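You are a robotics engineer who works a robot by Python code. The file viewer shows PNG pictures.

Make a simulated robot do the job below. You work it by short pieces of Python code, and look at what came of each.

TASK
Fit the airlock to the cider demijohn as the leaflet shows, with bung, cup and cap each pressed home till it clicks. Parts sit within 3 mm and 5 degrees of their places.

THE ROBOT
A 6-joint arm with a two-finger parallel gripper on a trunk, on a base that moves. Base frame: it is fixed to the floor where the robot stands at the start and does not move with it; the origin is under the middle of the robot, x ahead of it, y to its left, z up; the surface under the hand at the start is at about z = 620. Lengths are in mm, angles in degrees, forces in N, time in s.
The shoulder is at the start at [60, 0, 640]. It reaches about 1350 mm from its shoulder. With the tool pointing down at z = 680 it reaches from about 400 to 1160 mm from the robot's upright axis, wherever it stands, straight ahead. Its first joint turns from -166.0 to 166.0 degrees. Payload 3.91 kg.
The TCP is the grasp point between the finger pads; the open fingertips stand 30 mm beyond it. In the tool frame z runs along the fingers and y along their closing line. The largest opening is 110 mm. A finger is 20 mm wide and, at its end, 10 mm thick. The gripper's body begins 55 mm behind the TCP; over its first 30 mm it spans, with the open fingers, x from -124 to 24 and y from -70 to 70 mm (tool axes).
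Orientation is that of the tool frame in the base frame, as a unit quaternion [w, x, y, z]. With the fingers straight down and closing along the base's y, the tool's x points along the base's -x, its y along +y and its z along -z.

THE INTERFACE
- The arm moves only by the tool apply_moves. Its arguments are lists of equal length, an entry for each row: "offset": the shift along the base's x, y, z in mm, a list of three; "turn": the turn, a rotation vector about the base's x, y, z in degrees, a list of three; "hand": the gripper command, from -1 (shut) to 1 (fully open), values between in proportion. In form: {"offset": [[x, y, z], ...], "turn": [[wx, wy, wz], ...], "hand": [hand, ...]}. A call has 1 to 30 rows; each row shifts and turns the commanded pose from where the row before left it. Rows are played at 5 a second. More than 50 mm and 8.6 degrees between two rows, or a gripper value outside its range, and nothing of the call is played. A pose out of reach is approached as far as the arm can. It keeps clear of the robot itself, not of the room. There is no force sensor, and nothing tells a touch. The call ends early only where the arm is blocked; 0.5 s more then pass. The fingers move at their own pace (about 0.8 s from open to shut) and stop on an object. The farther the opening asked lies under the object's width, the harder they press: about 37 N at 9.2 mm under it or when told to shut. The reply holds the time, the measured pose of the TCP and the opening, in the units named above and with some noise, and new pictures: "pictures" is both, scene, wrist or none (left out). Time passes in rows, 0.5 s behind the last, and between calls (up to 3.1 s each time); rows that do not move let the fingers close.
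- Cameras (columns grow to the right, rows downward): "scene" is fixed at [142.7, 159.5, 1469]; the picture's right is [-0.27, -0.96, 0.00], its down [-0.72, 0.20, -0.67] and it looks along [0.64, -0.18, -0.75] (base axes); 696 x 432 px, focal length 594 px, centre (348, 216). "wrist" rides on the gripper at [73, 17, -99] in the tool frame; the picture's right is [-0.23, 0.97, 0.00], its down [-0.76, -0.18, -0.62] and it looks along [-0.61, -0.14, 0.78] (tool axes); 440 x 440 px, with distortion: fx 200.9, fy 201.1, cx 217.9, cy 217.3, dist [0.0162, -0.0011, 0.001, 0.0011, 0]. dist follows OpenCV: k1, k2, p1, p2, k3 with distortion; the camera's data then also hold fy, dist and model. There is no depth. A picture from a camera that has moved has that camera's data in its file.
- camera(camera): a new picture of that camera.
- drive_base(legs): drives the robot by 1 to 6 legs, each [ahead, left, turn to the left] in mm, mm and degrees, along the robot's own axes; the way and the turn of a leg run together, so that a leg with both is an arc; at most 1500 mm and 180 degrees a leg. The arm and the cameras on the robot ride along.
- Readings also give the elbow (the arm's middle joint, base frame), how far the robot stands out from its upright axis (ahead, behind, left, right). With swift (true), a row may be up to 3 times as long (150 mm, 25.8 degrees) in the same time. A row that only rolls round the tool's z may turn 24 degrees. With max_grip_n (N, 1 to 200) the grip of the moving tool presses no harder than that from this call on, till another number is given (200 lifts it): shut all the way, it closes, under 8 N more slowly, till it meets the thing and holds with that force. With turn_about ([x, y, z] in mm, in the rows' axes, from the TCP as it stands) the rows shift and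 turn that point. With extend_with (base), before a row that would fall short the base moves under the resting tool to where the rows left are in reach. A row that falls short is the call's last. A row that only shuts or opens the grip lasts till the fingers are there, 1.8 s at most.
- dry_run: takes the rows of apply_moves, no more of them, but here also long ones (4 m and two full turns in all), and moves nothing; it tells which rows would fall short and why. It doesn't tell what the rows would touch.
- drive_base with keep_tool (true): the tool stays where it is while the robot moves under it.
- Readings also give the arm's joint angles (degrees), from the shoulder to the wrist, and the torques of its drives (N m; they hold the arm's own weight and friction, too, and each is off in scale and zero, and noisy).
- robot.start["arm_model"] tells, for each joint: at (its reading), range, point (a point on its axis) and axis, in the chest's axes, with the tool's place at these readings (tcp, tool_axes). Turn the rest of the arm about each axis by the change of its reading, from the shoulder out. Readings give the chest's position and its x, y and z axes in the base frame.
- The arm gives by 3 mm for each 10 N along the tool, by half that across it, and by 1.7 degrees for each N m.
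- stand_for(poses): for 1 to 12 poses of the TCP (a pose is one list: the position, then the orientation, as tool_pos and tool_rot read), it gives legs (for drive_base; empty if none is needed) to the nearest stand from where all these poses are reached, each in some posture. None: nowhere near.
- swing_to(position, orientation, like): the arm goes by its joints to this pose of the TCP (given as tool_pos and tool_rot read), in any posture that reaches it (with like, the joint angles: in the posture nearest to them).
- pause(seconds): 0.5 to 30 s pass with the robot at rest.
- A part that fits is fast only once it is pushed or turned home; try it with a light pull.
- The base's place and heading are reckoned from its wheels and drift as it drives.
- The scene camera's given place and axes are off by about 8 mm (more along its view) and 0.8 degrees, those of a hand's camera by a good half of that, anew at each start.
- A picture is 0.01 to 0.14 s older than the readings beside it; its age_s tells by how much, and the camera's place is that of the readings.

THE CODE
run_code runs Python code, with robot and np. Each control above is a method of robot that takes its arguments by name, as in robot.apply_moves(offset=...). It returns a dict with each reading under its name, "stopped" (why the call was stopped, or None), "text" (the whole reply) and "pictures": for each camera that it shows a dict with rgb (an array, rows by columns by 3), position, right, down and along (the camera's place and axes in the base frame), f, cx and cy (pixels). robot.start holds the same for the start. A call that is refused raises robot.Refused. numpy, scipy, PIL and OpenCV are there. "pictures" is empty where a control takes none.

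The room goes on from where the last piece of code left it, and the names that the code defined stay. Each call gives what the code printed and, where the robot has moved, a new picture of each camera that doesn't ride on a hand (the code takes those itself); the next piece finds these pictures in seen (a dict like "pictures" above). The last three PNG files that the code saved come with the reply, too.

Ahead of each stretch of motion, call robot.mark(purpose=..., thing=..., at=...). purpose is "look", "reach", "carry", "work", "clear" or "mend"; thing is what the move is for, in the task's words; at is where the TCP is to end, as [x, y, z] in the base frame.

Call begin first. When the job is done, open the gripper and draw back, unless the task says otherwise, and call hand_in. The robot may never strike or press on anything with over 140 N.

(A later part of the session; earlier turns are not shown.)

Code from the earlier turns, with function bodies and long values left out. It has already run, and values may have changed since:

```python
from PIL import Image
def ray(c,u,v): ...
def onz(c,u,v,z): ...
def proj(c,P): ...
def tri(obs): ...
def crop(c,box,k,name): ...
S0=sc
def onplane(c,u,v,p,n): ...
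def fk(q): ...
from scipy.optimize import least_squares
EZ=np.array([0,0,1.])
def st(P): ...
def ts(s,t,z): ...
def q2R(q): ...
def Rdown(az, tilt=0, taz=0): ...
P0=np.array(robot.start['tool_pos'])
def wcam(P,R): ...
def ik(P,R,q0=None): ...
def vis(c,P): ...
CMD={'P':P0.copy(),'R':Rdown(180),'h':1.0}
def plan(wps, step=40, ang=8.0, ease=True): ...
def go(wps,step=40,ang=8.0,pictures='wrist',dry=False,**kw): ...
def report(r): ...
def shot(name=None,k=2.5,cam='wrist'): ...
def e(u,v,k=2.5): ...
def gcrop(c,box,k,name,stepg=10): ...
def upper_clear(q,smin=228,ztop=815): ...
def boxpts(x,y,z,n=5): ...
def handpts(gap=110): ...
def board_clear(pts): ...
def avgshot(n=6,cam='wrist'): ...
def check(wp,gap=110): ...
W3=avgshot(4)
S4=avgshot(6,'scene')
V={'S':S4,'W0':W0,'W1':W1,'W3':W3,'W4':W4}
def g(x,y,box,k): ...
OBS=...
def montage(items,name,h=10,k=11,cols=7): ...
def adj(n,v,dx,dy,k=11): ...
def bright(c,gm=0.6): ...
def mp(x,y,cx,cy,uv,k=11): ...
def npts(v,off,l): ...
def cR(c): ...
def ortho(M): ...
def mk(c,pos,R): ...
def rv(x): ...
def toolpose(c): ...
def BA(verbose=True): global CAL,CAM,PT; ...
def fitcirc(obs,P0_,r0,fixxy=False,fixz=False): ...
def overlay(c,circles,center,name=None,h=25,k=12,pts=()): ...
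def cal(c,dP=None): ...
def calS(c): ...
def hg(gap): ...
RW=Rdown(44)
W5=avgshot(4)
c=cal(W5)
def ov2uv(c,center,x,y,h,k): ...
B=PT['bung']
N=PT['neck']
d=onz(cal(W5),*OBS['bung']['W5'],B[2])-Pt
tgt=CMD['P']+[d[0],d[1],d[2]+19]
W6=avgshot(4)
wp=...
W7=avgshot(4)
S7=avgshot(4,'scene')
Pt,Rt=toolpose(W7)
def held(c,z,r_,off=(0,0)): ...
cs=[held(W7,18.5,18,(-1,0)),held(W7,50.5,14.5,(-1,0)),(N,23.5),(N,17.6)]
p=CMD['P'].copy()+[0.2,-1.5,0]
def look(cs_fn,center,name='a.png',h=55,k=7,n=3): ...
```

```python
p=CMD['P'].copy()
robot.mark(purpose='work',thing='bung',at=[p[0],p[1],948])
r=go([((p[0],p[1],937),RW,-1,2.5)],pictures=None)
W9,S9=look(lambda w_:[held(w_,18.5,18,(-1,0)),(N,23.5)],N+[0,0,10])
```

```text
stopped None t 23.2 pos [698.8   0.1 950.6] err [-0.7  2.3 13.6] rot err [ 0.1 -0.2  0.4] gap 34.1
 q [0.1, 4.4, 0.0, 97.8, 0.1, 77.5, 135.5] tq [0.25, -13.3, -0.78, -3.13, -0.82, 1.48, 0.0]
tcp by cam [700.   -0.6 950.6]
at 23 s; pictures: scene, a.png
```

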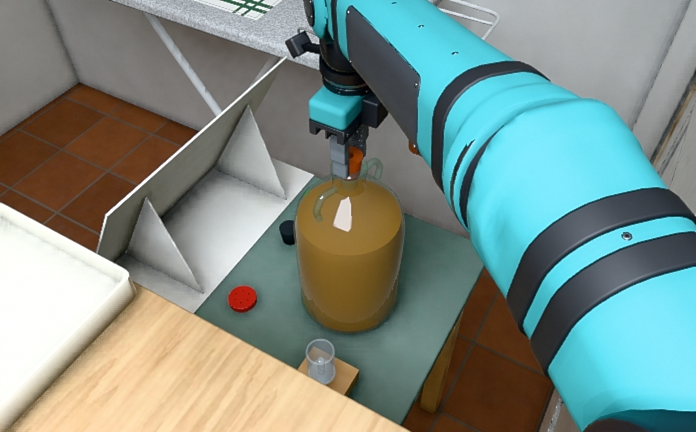

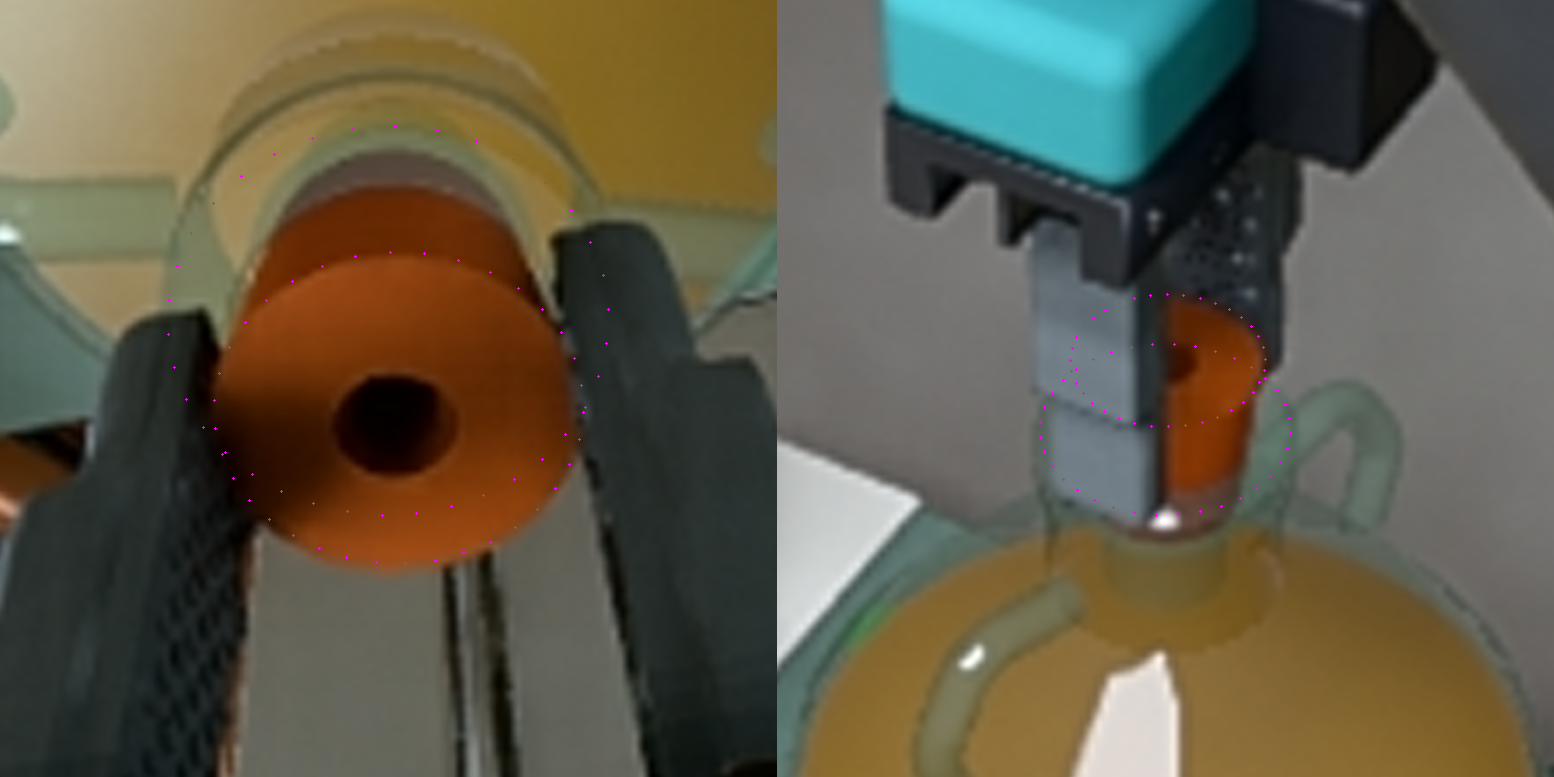

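```python
p=CMD['P'].copy()
robot.mark(purpose='work',thing='bung',at=[p[0],p[1],954])
r=go([((p[0],p[1],949),RW,-1,6),((p[0],p[1],954.5),RW,-1,3)],pictures=None)
W10,S10=look(lambda w_:[held(w_,18.5,18,(-1,0)),(N,23.5)],N+[0,0,10])
```

```text
stopped None t 24.3 pos [699.    0.2 950.6] err [-0.5  2.4 -3.9] rot err [-0.1  0.2  0.3] gap 34.1
 q [0.0, 4.2, 0.0, 97.8, -0.1, 77.8, 135.7] tq [-0.17, -39.91, -0.73, -25.4, -0.72, 1.16, -0.09]
tcp by cam [700.    0.3 949.7]
at 24 s; pictures: scene, a.png
```

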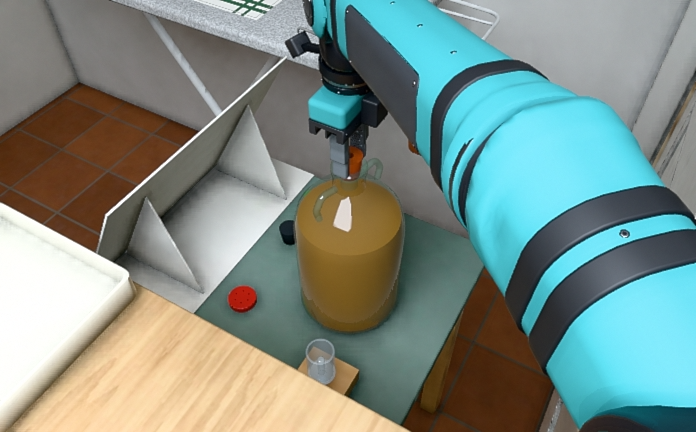

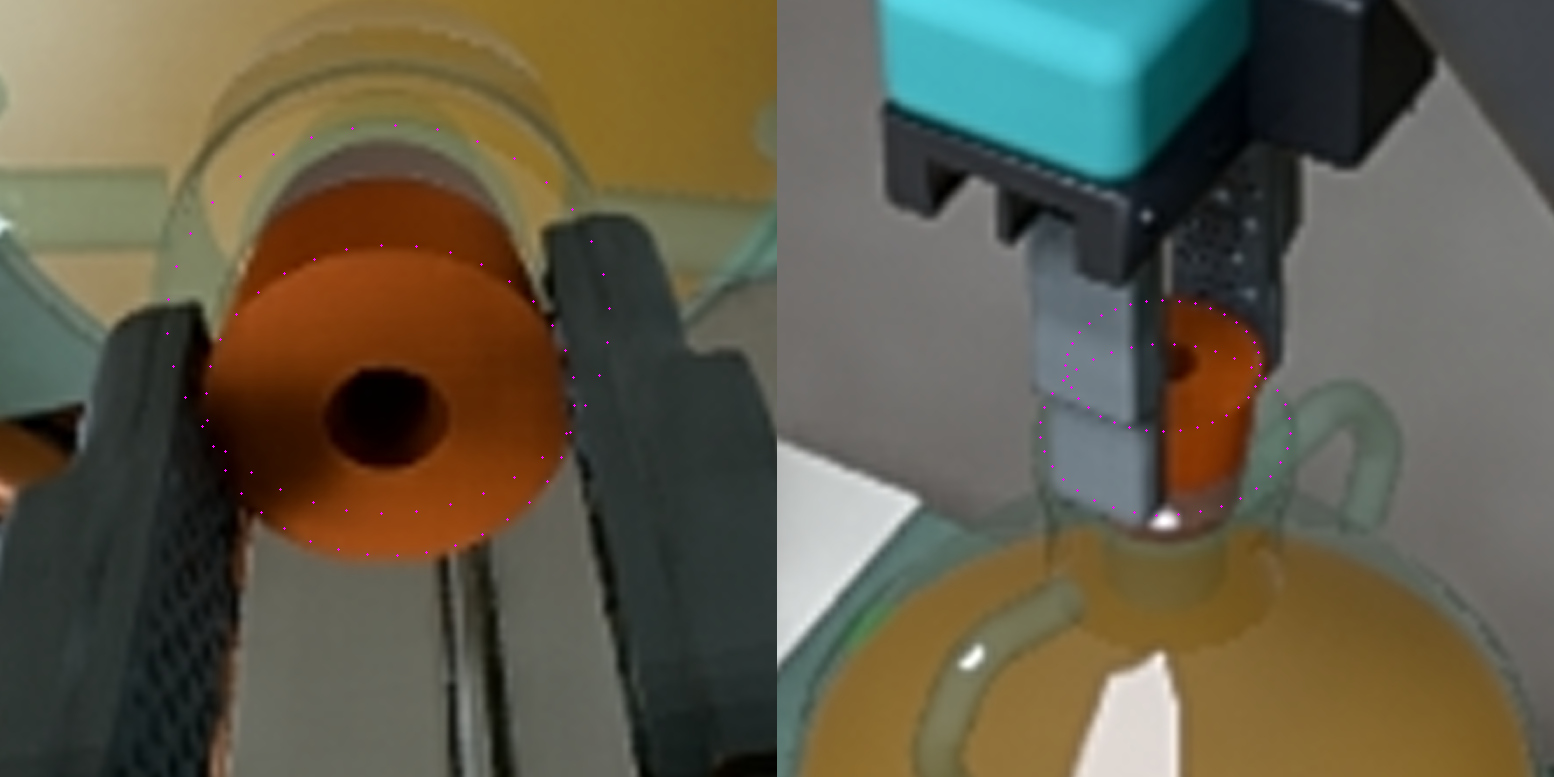

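```python
Sc=CAM['S']
def edgefit(obs):
    def f(x):
        o=[]
        for c,uv in obs:
            O,d=ray(c,*uv);O=st(O);d=st(d);a=np.array([1,x[2],0]);n=np.cross(a,d);n/=np.linalg.norm(n)
            o.append((np.array([450,x[0],x[1]])-O)@n)
        return o
    s_=least_squares(f,[-245,810,0]);return s_.x,s_.fun
print(edgefit([(Sc,(135,282)),(Sc,(410,432)),(Sc,(300,371)),(CAM['W1'],e(135,0)),(CAM['W1'],e(240,260)),(CAM['W1'],e(335,490)),(CAM['W3'],e(0,275)),(CAM['W3'],e(250,600)),(CAM['W4'],e(0,435)),(CAM['W4'],e(232,676))]))
print('end',[st(onz(CAM['W1'],*e(u,v),805)) for u,v in[(0,513),(320,511)]])
for c,uv in [(Sc,(296,230)),(Sc,(404.5,225)),(CAM['W3'],e(442,520)),(CAM['W3'],e(659,520))]:
    o,d=ray(c,*uv);n=np.cross(d,EZ);n/=np.linalg.norm(n);print('demijohn r',abs((N-o)@n).round(1))
for x in (690,705,715): print('box edge',onplane(calS(S0),357.5,85,[x,0,0],[1,0,0])-P0)
C_=PT['cup']
wp=[((699.5,-2.2,949.5),RW,-1),((699.5,-2.2,949.5),RW,hg(62))]
wp2=[((697,0,985),RW,hg(62)),((650,28,995),RW,hg(62)),((585,64,975),RW,hg(62)),((C_[0],C_[1]-1,915),RW,hg(62)),((C_[0],C_[1]-1,775),RW,hg(60))]
check(wp+wp2)
```

```text
(array([-244.7,  816. ,    0. ]), array([ 0.6, -2.4, -0.3,  5.7,  2.4, -0.9, -6.9,  0.9, -0.3,  0.1]))
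end [array([231. ,  95.5, 805. ]), array([ 236. , -216.2,  805. ])]
demijohn r 77.6
demijohn r 80.6
demijohn r 76.8
demijohn r 78.9
box edge [99.1 50.9 67.4]
box edge [114.1  46.3  56.2]
box edge [124.1  43.3  48.8]
[ 503.1 -486.   949.5] q1 0 q7 136 arm 163 board 191
[ 503.1 -486.   949.5] q1 0 q7 136 arm 163 board 191
[ 502.9 -482.6  985. ] q1 -0 q7 136 arm 165 board 218
[ 495.6 -456.3  990. ] q1 -1 q7 137 arm 170 board 227
[ 488.3 -429.9  995. ] q1 -3 q7 139 arm 175 board 237
[ 477.4 -394.4  985. ] q1 -5 q7 141 arm 182 board 238
[ 466.4 -358.9  975. ] q1 -7 q7 143 arm 185 board 240
[ 459.8 -339.3  945. ] q1 -8 q7 144 arm 185 board 226
[ 453.2 -319.7  915. ] q1 -10 q7 146 arm 185 board 216
[ 453.2 -319.7  880. ] q1 -10 q7 146 arm 185 board 202
[ 453.2 -319.7  845. ] q1 -10 q7 146 arm 185 board 193
[ 453.2 -319.7  810. ] q1 -10 q7 146 arm 185 board 190
[ 453.2 -319.7  775. ] q1 -10 q7 146 arm 180 board 190
at 24 s; pictures: none, as the robot has not moved
```

```python
robot.mark(purpose='clear',thing='bung',at=[697,0,985])
r=go(wp+wp2[:1],pictures='wrist');W11=r['pictures']['wrist']
robot.mark(purpose='reach',thing='cup',at=[C_[0],C_[1],720])
r=go(wp2[1:],pictures=None)
W12=avgshot(4);S12=seen['scene'];print(toolpose(W12)[0])
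Image.fromarray(W12['rgb']).resize((1100,1100),Image.LANCZOS).save('w.png')
overlay(cal(W12),[(C_,19.5),([C_[0],C_[1],665],19.5)],C_-[0,0,20],'a.png',h=60,k=8)
overlay(cal(W11),[([N[0],N[1],932.5],18),([N[0],N[1],932.5],5.7),(N,23.5)],N+[0,0,10],'b.png',h=50,k=8)
```

```text
stopped None t 25.9 pos [694.9   0.1 987.5] err [-2.1  0.1  2.5] rot err [-0.2  0.2 -0.2] gap 62.0
 q [-0.1, 3.5, 0.0, 94.9, -0.1, 81.7, 136.3] tq [-1.05, -29.79, -0.77, -20.13, -0.22, 0.24, -0.17]
stopped None t 28.3 pos [545.7  83.8 776.1] err [-2.6  0.6  1.1] rot err [-0.   0.1  0. ] gap 60.1
 q [-9.8, -4.2, 0.0, 126.3, 0.0, 58.0, 145.7] tq [-0.69, -18.94, -1.0, -17.99, -0.35, 0.13, -0.14]
[545.9  83.9 776.9]
at 28 s; pictures: scene, w.png, a.png, b.png
```

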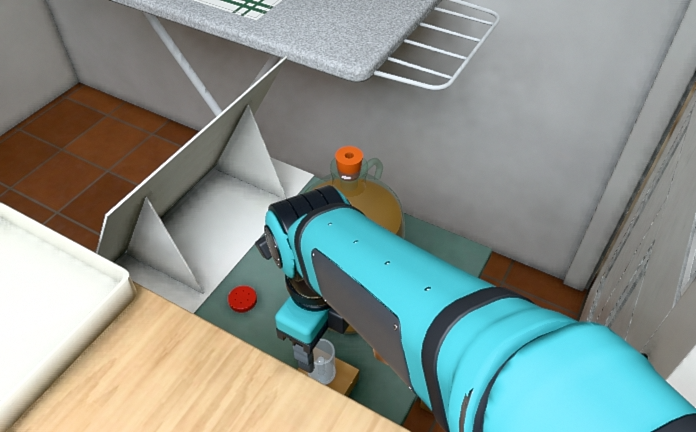

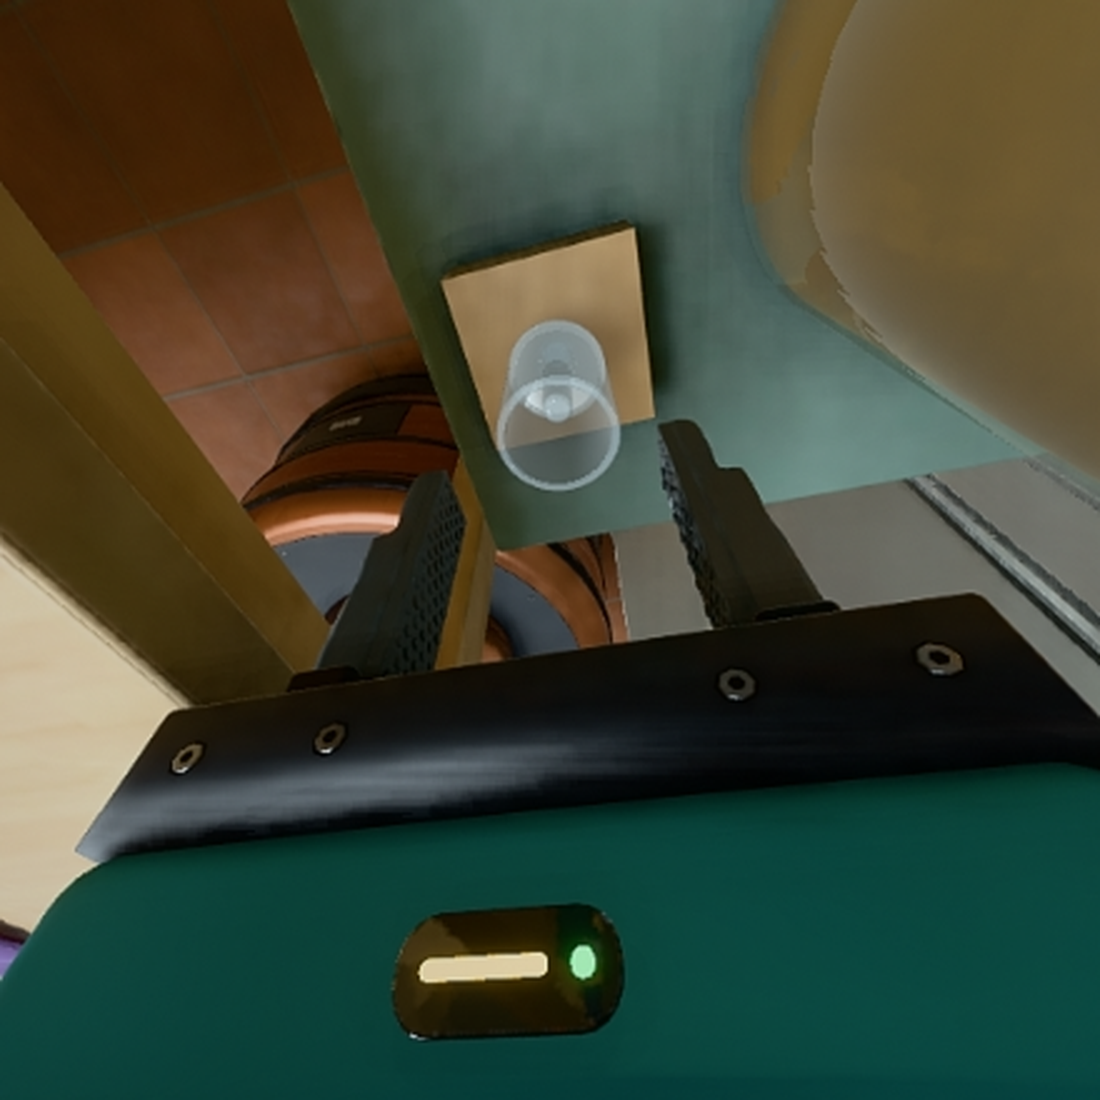

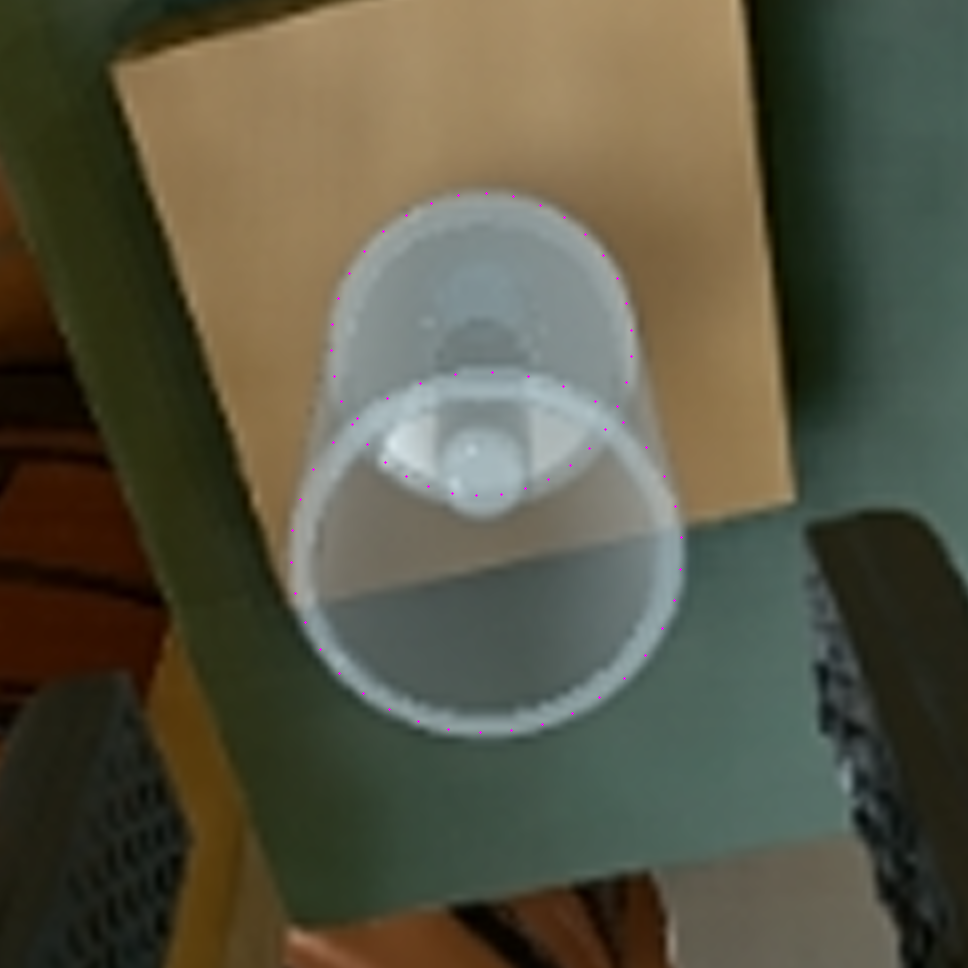

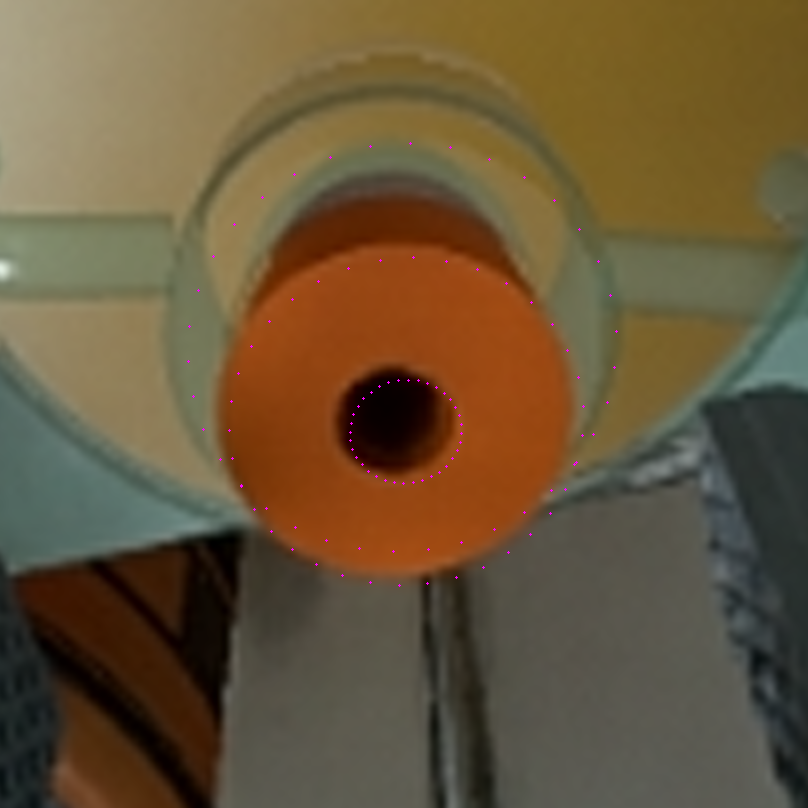

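```python
Pt=(toolpose(W12)[0]+np.array(r['tool_pos']))/2
tgt=CMD['P']+np.r_[(C_-Pt)[:2],0];tgt[2]=718;print(tgt)
robot.mark(purpose='reach',thing='cup',at=tgt.tolist())
r=go([(tgt+[0,0,40],RW,hg(58),20),(tgt,RW,hg(55),14),(tgt,RW,-1)],pictures=None)
W13=avgshot(4);print(toolpose(W13)[0])
overlay(cal(W13),[(C_,19.5),([C_[0],C_[1],665],19.5)],C_-[0,0,20],'a.png',h=70,k=7)
```

```text
[550.8  83.5 718. ]
stopped None t 30.6 pos [549.7  83.8 719.9] err [-1.1  0.3  1.9] rot err [-0.1  0.2  0. ] gap 39.0
 q [-9.8, -0.7, 0.0, 129.4, -0.1, 51.4, 145.8] tq [-0.31, -20.98, -0.6, -16.86, -0.24, -0.06, -0.21]
[551.4  84.6 720.7]
at 31 s; pictures: scene, a.png
```

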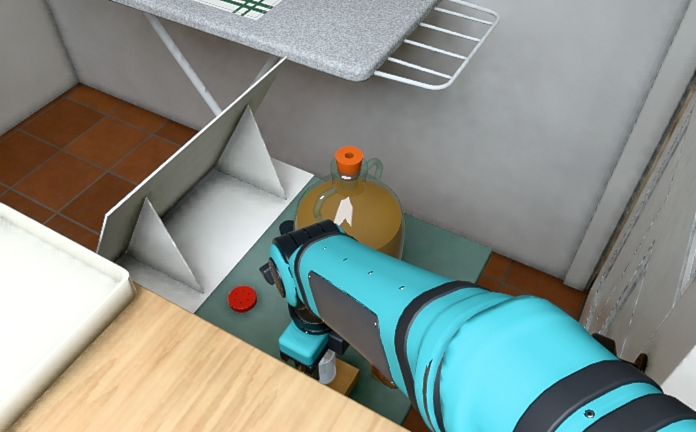

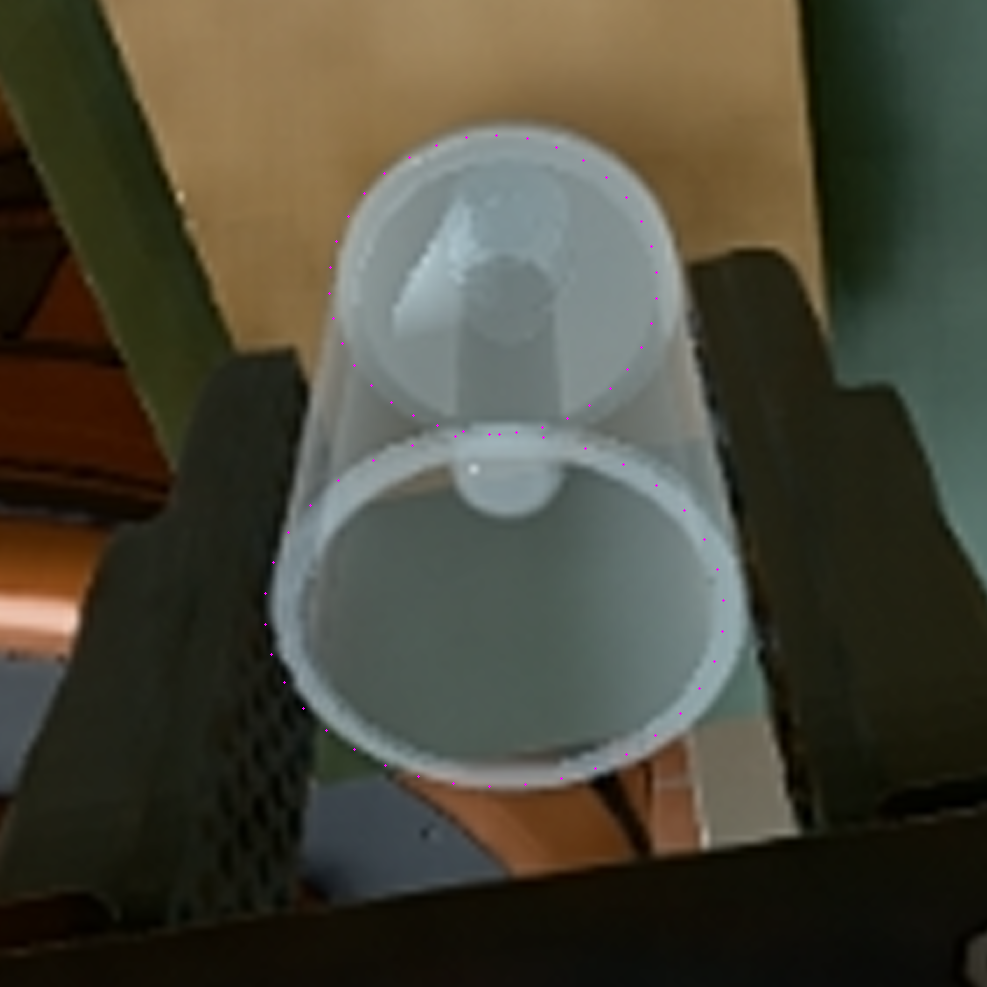

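```python
robot.mark(purpose='carry',thing='cup',at=[N[0],N[1],1047])
p=CMD['P'].copy()
wp=[(p+[0,0,45],RW,-1,15),((p[0],p[1],930),RW,-1,45),((570,72,1000),RW,-1),((620,44,1045),RW,-1),((675,12,1058),RW,-1),((N[0]+1.2,N[1]-1.5,1047),RW,-1,16)]
r=go(wp,pictures=None)
H=np.array([N[0],N[1],932.5])
W14=avgshot(5);S14=avgshot(5,'scene');print(toolpose(W14)[0])
cs=[held(W14,-7,20,(-1,0)),held(W14,55,20,(-1,0)),(H,18),(H,5.7)]
overlay(cal(W14),cs,H+[0,0,50],'a.png',h=70,k=7);overlay(calS(S14),cs,H+[0,0,45],'b.png',h=55,k=9)
```

```text
stopped None t 34.2 pos [ 698.4   -1.9 1048.4] err [-1.6  0.3  1.4] rot err [-0.   0.1  0. ] gap 39.0
 q [0.1, 3.9, 0.0, 88.0, -0.1, 88.0, 135.8] tq [-1.24, -29.77, -0.54, -19.97, -0.41, 0.12, -0.13]
[ 701.1   -2.4 1049.7]
at 34 s; pictures: scene, a.png, b.png
```

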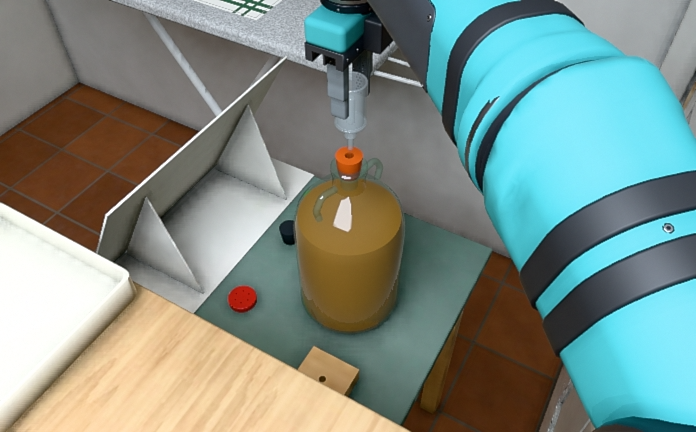

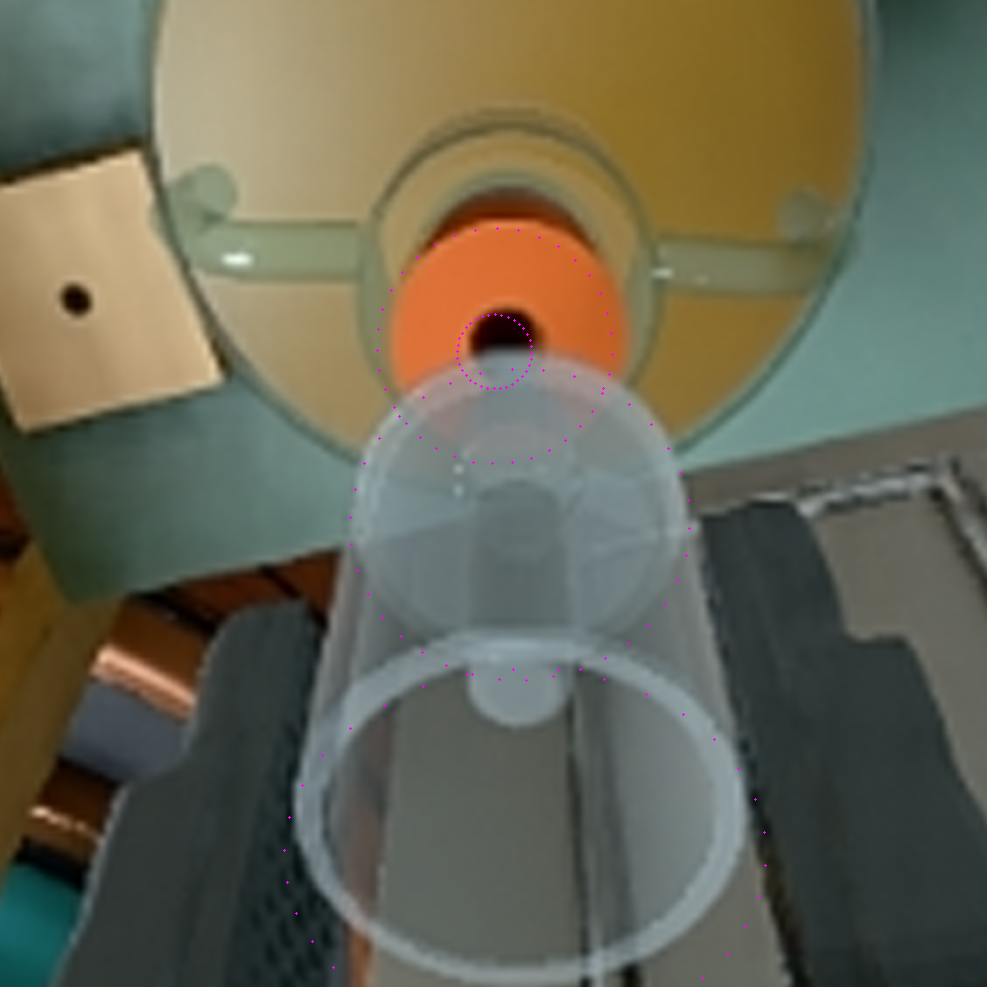

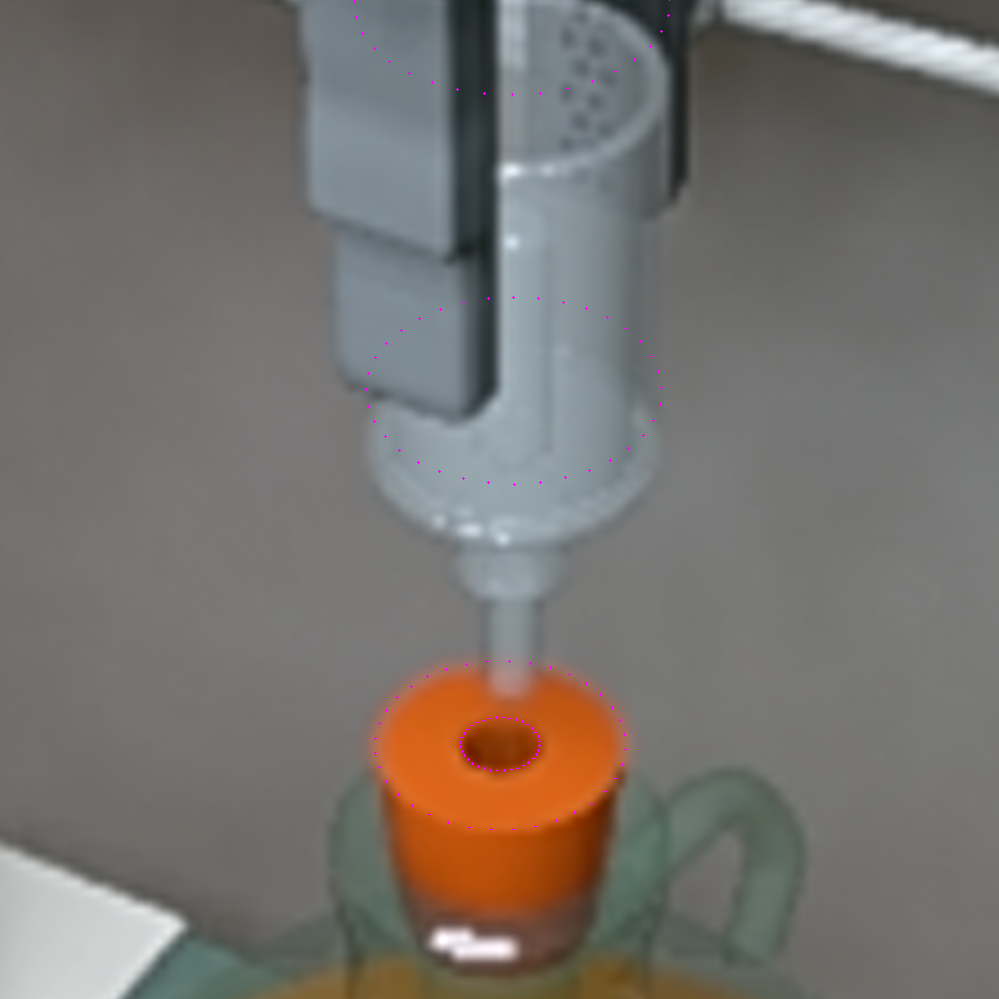

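```python
cw=cal(W14);cs_=calS(S14);cen=H+[0,0,50];cen2=H+[0,0,45]
def U(l): return [ov2uv(cw,cen,x,y,70,7) for x,y in l]
def US(l): return [ov2uv(cs_,cen2,x,y,55,9) for x,y in l]
rimw=U([(295,810),(315,730),(375,670),(450,635),(520,627),(600,638),(680,685),(730,745),(748,812),(725,885),(650,955),(520,984),(400,950),(320,885)])
rims=US([(670,85),(650,40),(600,10),(655,130),(600,165),(520,179)])
print('rim',fitcirc([(cw,rimw),(cs_,rims)],[699,-2,1045],20))
print('rim wrist only',fitcirc([(cw,rimw)],[699,-2,1045],20))
botw=U([(355,510),(375,435),(430,378),(515,350),(600,372),(660,425),(690,510)])
bots=US([(368,450),(390,500),(440,535),(510,547),(580,533),(635,498),(660,450)])
print('bottom',fitcirc([(cw,botw),(cs_,bots)],[699,-2,985],20))
hw=U([(507,343)])[0];hs=US([(501,744)])[0]
print('hole',tri([(cw,*hw),(cs_,*hs)]))
bw=U([(390,335),(410,272),(455,232),(510,219),(565,233),(610,275),(628,338)])
bs_=US([(373,745),(400,688),(450,665),(600,690),(628,745),(600,800),(500,831),(405,803)])
print('bung top',fitcirc([(cw,bw),(cs_,bs_)],H,18))
for nm,xy in dict(tip=(511,683),mid=(512,610),collar=(512,570)).items():
    print(nm,onplane(cs_,*US([xy])[0],[699,-2,0],[0.96,-0.27,0]))
print('stand',[(onz(calS(S14),*OBS[n]['S'],644.8)).round(1) for n in('st_a','st_b')])
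montage([('before',S4,(335,365)),('now',S14,(335,365))],'a.png',h=40,k=7,cols=2)
montage([('grasp',W13,(222,200)),('now',W14,(222,200))],'b.png',h=70,k=5,cols=2)
```

```text
rim (array([ 697.7,   -4. , 1045.8]), np.float64(20.0), 0.7)
rim wrist only (array([ 763.3,   37.4, 1145.6]), np.float64(0.2), 0.03)
bottom (array([699.5,  -3.6, 984.9]), np.float64(20.0), 0.63)
hole (array([700.5,  -1.7, 930.8]), [0.3, 0.3])
bung top (array([700.4,  -1.7, 931. ]), np.float64(18.3), 0.42)
tip [698.9  -2.4 943.5]
mid [698.8  -2.6 957. ]
collar [698.8  -2.6 964.3]
stand [array([547.1,  28.2, 644.8]), array([604.5,  83.5, 644.8])]
at 34 s; pictures: a.png, b.png
```

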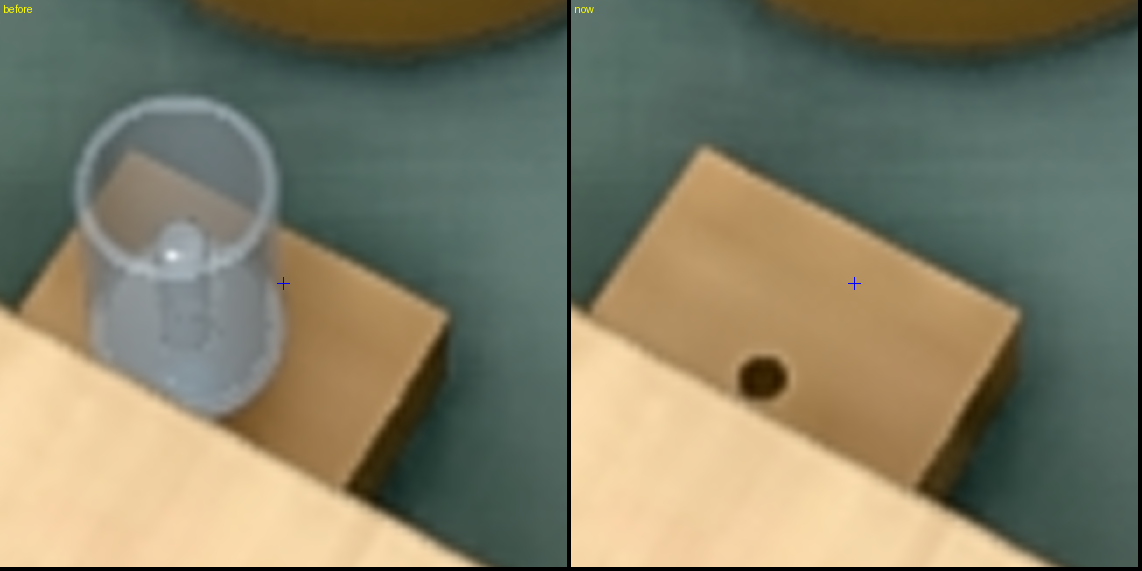

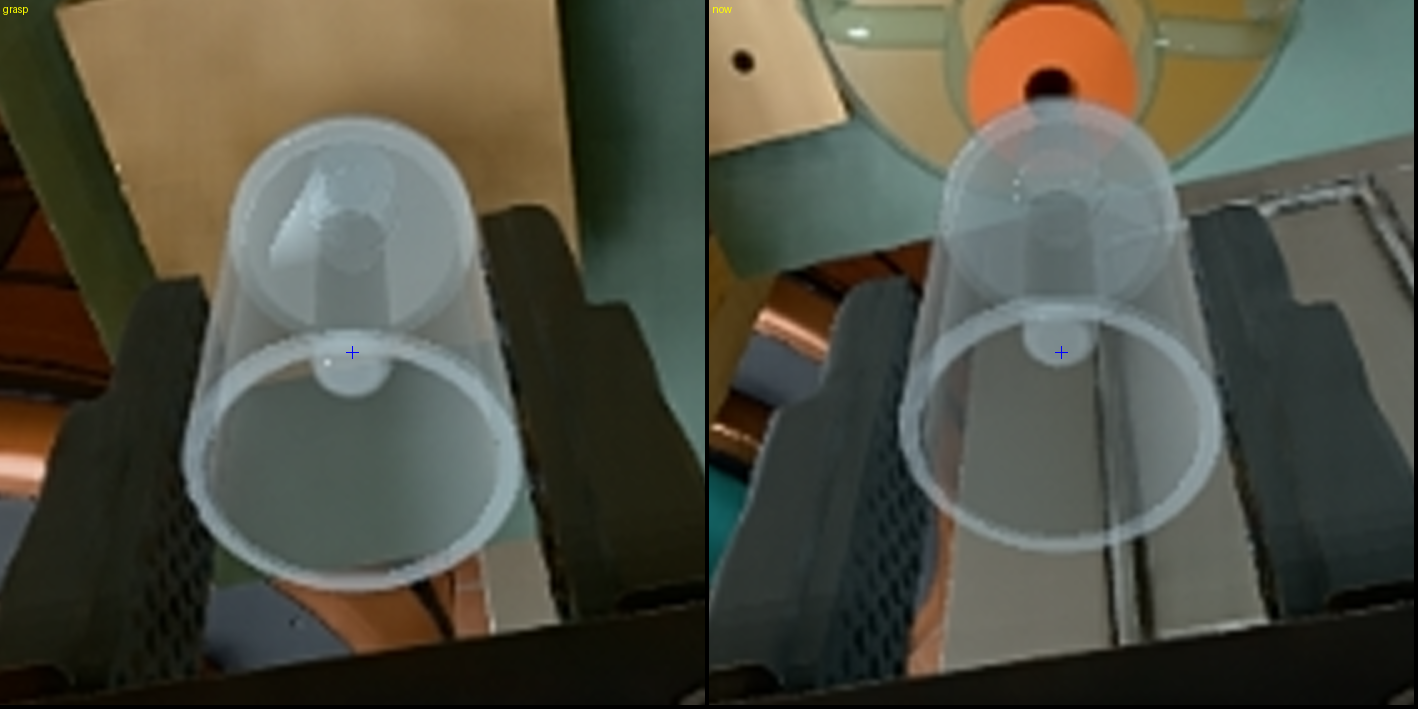

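```python
p=CMD['P'].copy()+[-0.6,1.5,-9]
r=go([(p,RW,-1,4.6)],pictures=None)
H=np.array([N[0],N[1],932.0])
W15=avgshot(5);S15=avgshot(5,'scene');print(toolpose(W15)[0])
cs=[held(W15,3.5,20,(-1,0)),held(W15,65,20,(-1,0)),held(W15,106,3.7,(-1,0)),(H,5.7)]
overlay(cal(W15),cs,H+[0,0,30],'a.png',h=45,k=10);overlay(calS(S15),cs,H+[0,0,20],'b.png',h=35,k=12)
```

```text
stopped None t 35.1 pos [ 698.1   -1.1 1038.8] err [-1.3 -0.4  0.8] rot err [-0.   0.1  0. ] gap 39.0
 q [0.0, 3.8, 0.0, 89.1, -0.1, 87.0, 135.9] tq [-0.16, -30.1, -0.9, -20.37, -0.26, 0.11, -0.19]
[ 699.2   -0.5 1038.3]
at 35 s; pictures: scene, a.png, b.png
```

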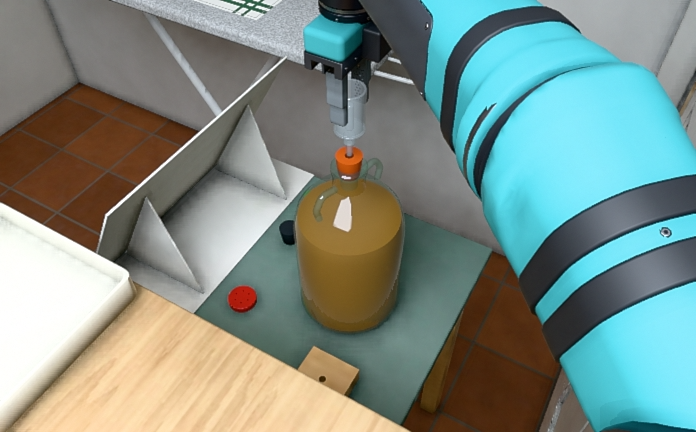

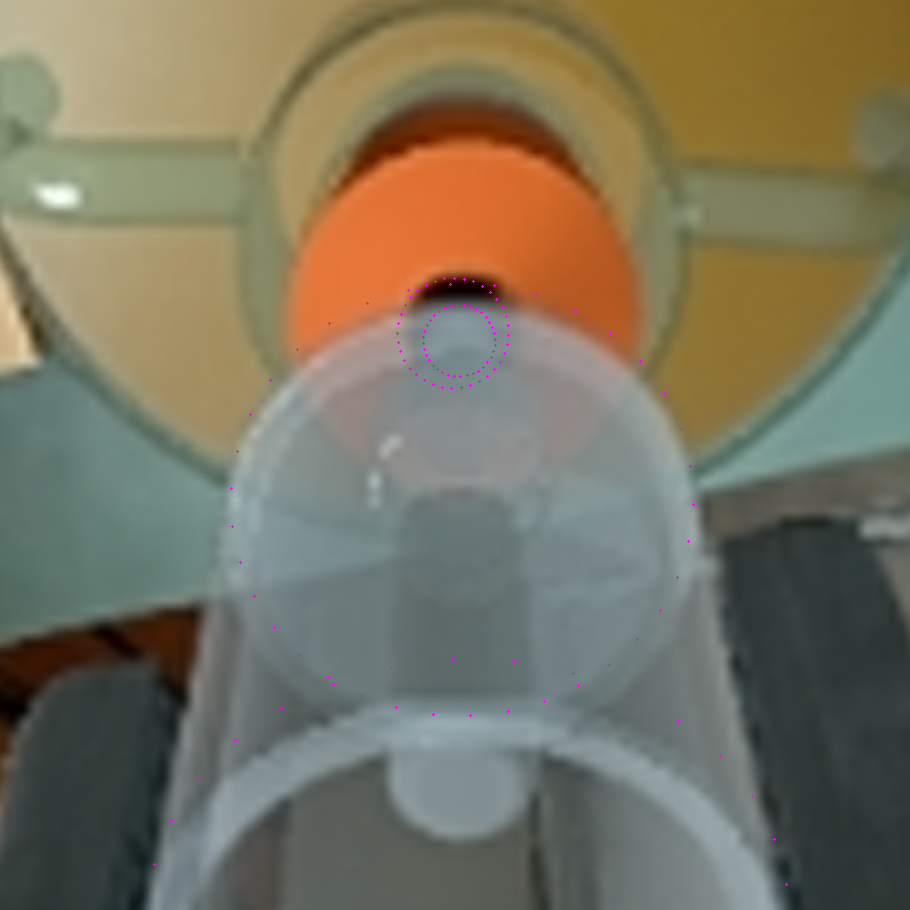

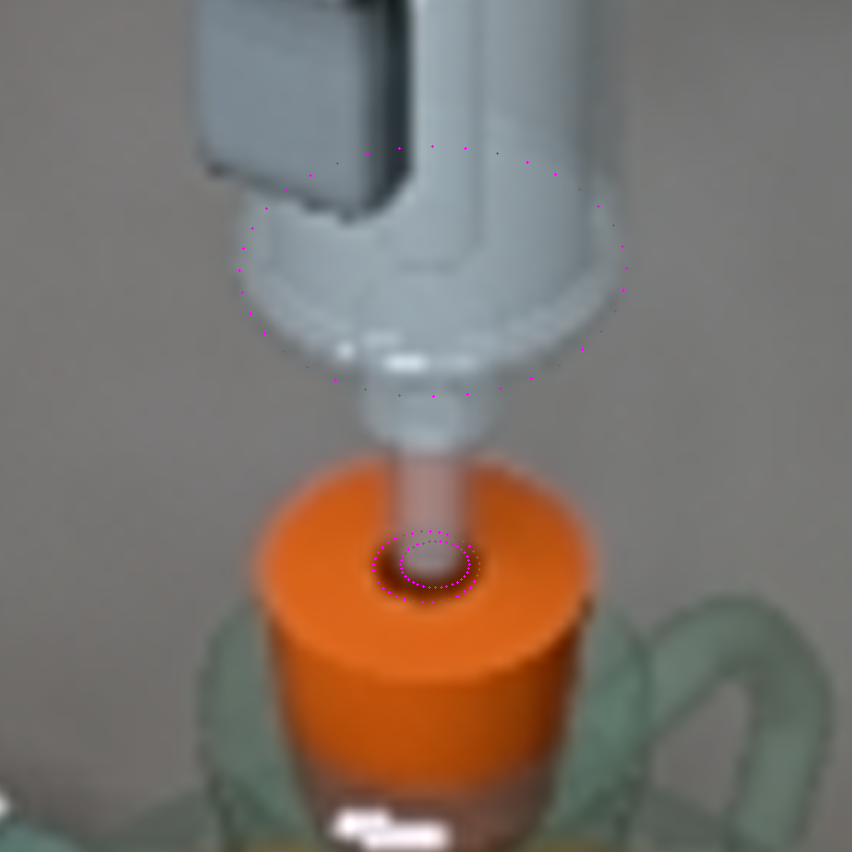

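```python
p=CMD['P'].copy()+[0,0.3,0]
robot.mark(purpose='carry',thing='cup',at=[p[0],p[1],1014])
r=go([((p[0],p[1],1030),RW,-1,4),((p[0],p[1],1013),RW,-1,4.5)],pictures=None)
W16,S16=look(lambda w_:[held(w_,3.5,20,(-1,0)),held(w_,65,20,(-1,0)),(H,18)],H+[0,0,45],h=65,k=6)
```

```text
stopped None t 36.7 pos [ 698.5    0.6 1015.1] err [-0.9  1.   2.1] rot err [-0.4 -0.3  0. ] gap 39.0
 q [-0.2, 3.7, 0.0, 91.6, -0.3, 84.3, 136.1] tq [-2.17, -28.88, -0.86, -18.25, 0.09, 0.86, -0.12]
tcp by cam [ 699.7    0.2 1016.5]
at 37 s; pictures: scene, a.png
```

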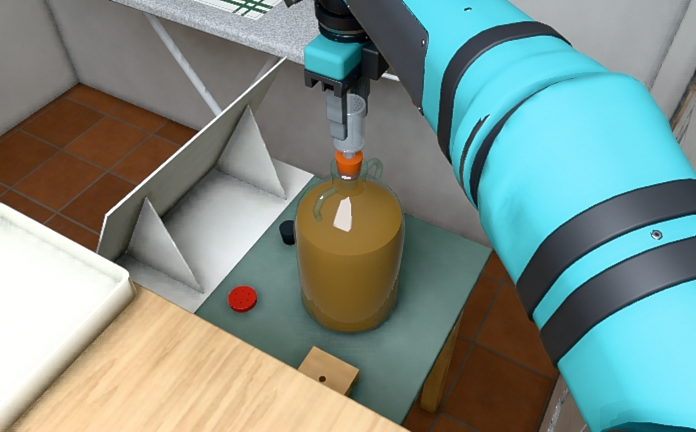

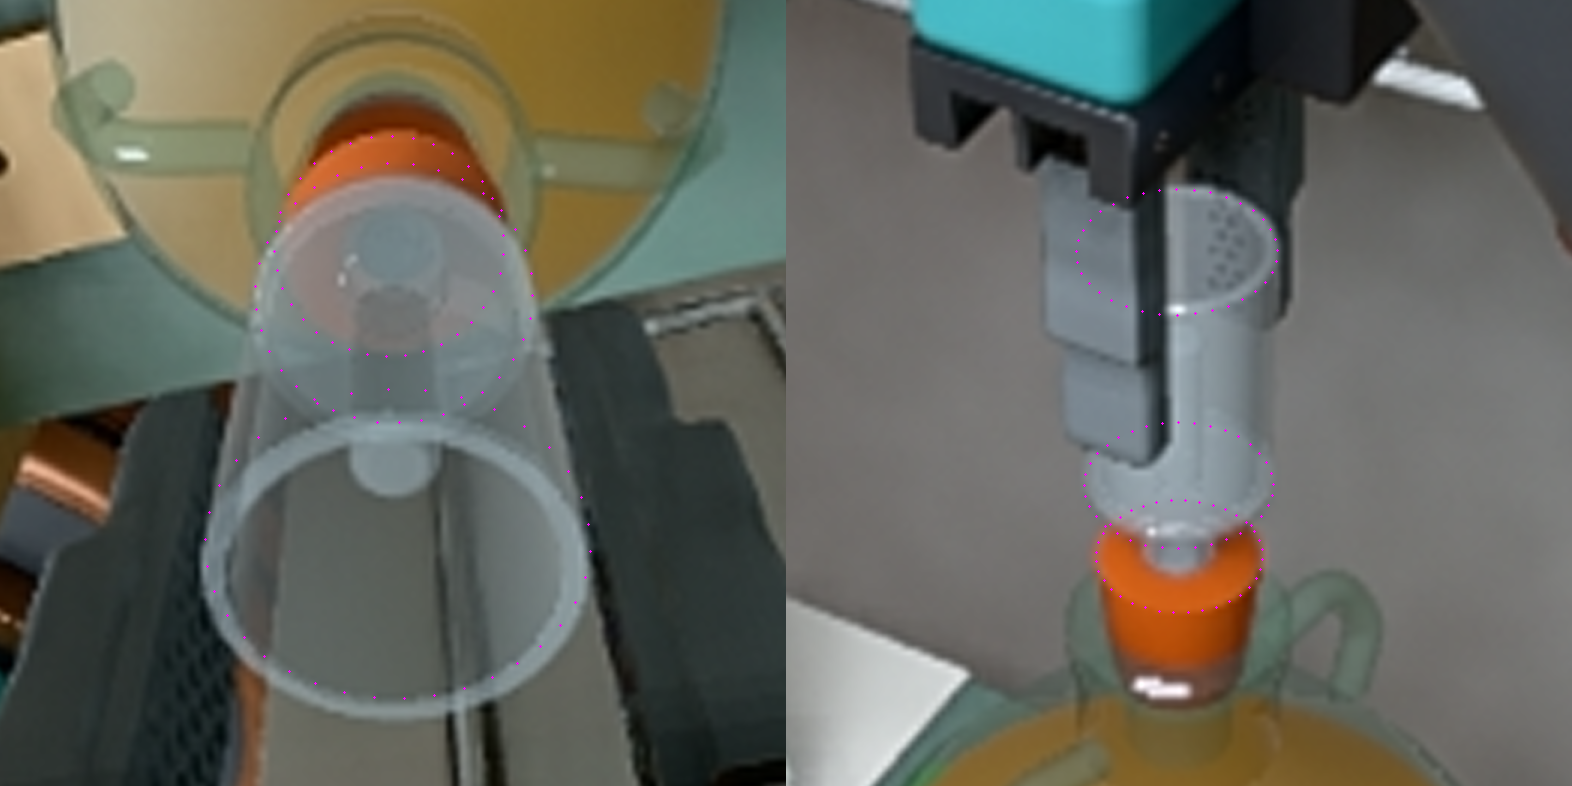

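```python
p=CMD['P'].copy()
robot.mark(purpose='work',thing='cup',at=[p[0],p[1],1014])
r=go([((p[0],p[1],1003),RW,-1,2.5)],pictures=None)
W17,S17=look(lambda w_:[held(w_,3.5,20,(-1,0)),held(w_,65,20,(-1,0)),(H,18)],H+[0,0,45],h=65,k=6)
```

```text
stopped None t 37.7 pos [ 699.5   -0.2 1015.8] err [ 0.1  0.2 12.8] rot err [ 0.1 -0.2  0. ] gap 39.0
 q [0.0, 3.8, 0.0, 91.7, 0.0, 84.1, 135.9] tq [-0.42, -15.03, -0.66, -5.65, -0.58, 0.73, -0.13]
tcp by cam [ 699.3    0.5 1016. ]
at 38 s; pictures: scene, a.png
```

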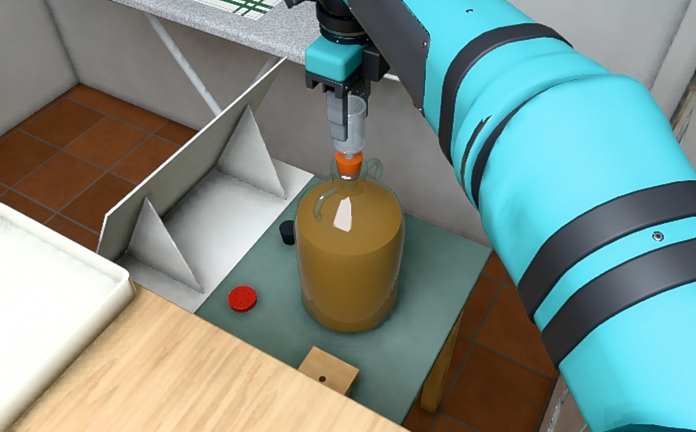

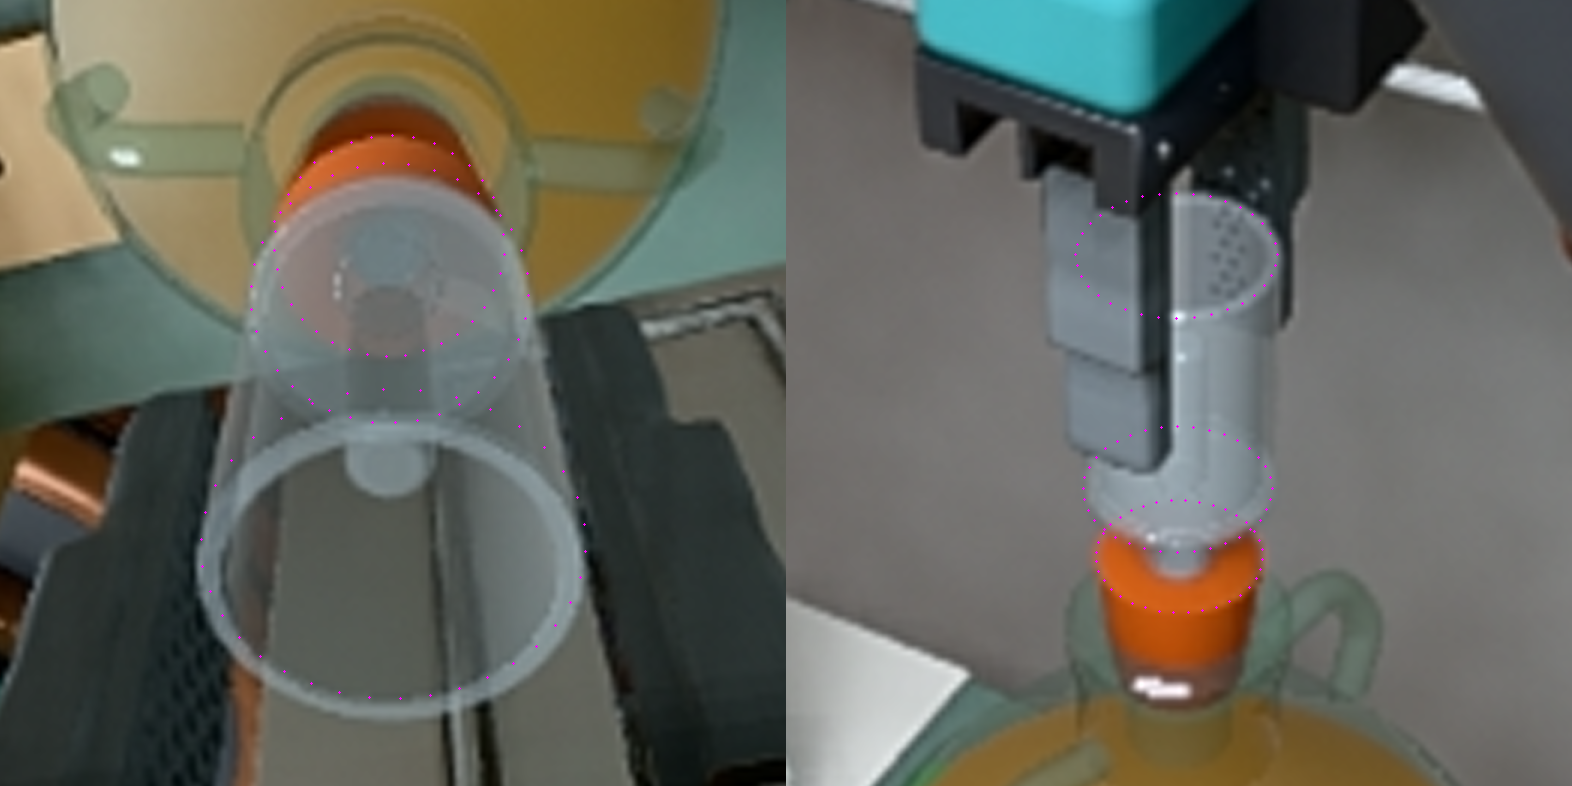

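```python
p=CMD['P'].copy()
robot.mark(purpose='work',thing='cup',at=[p[0],p[1],1019])
r=go([((p[0],p[1],1014),RW,-1,6),((p[0],p[1],1019),RW,-1,3)],pictures=None)
W18,S18=look(lambda w_:[held(w_,3.5,20,(-1,0)),held(w_,65,20,(-1,0)),(H,18)],H+[0,0,45],h=65,k=6)
gcrop(W3,(255,75,295,112),22,'b.png',5)
gcrop(S4,(285,175,325,205),22,'c.png',5)
```

```text
stopped None t 38.9 pos [ 698.3    0.5 1018.6] err [-1.1  0.9 -0.4] rot err [-0.2  0.2  0. ] gap 39.0
 q [0.0, 3.8, 0.0, 91.1, -0.1, 85.0, 135.9] tq [-0.95, -29.8, -0.97, -20.47, -0.38, 0.14, -0.1]
tcp by cam [ 699.5   -0.5 1020. ]
at 39 s; pictures: scene, a.png, b.png, c.png
```

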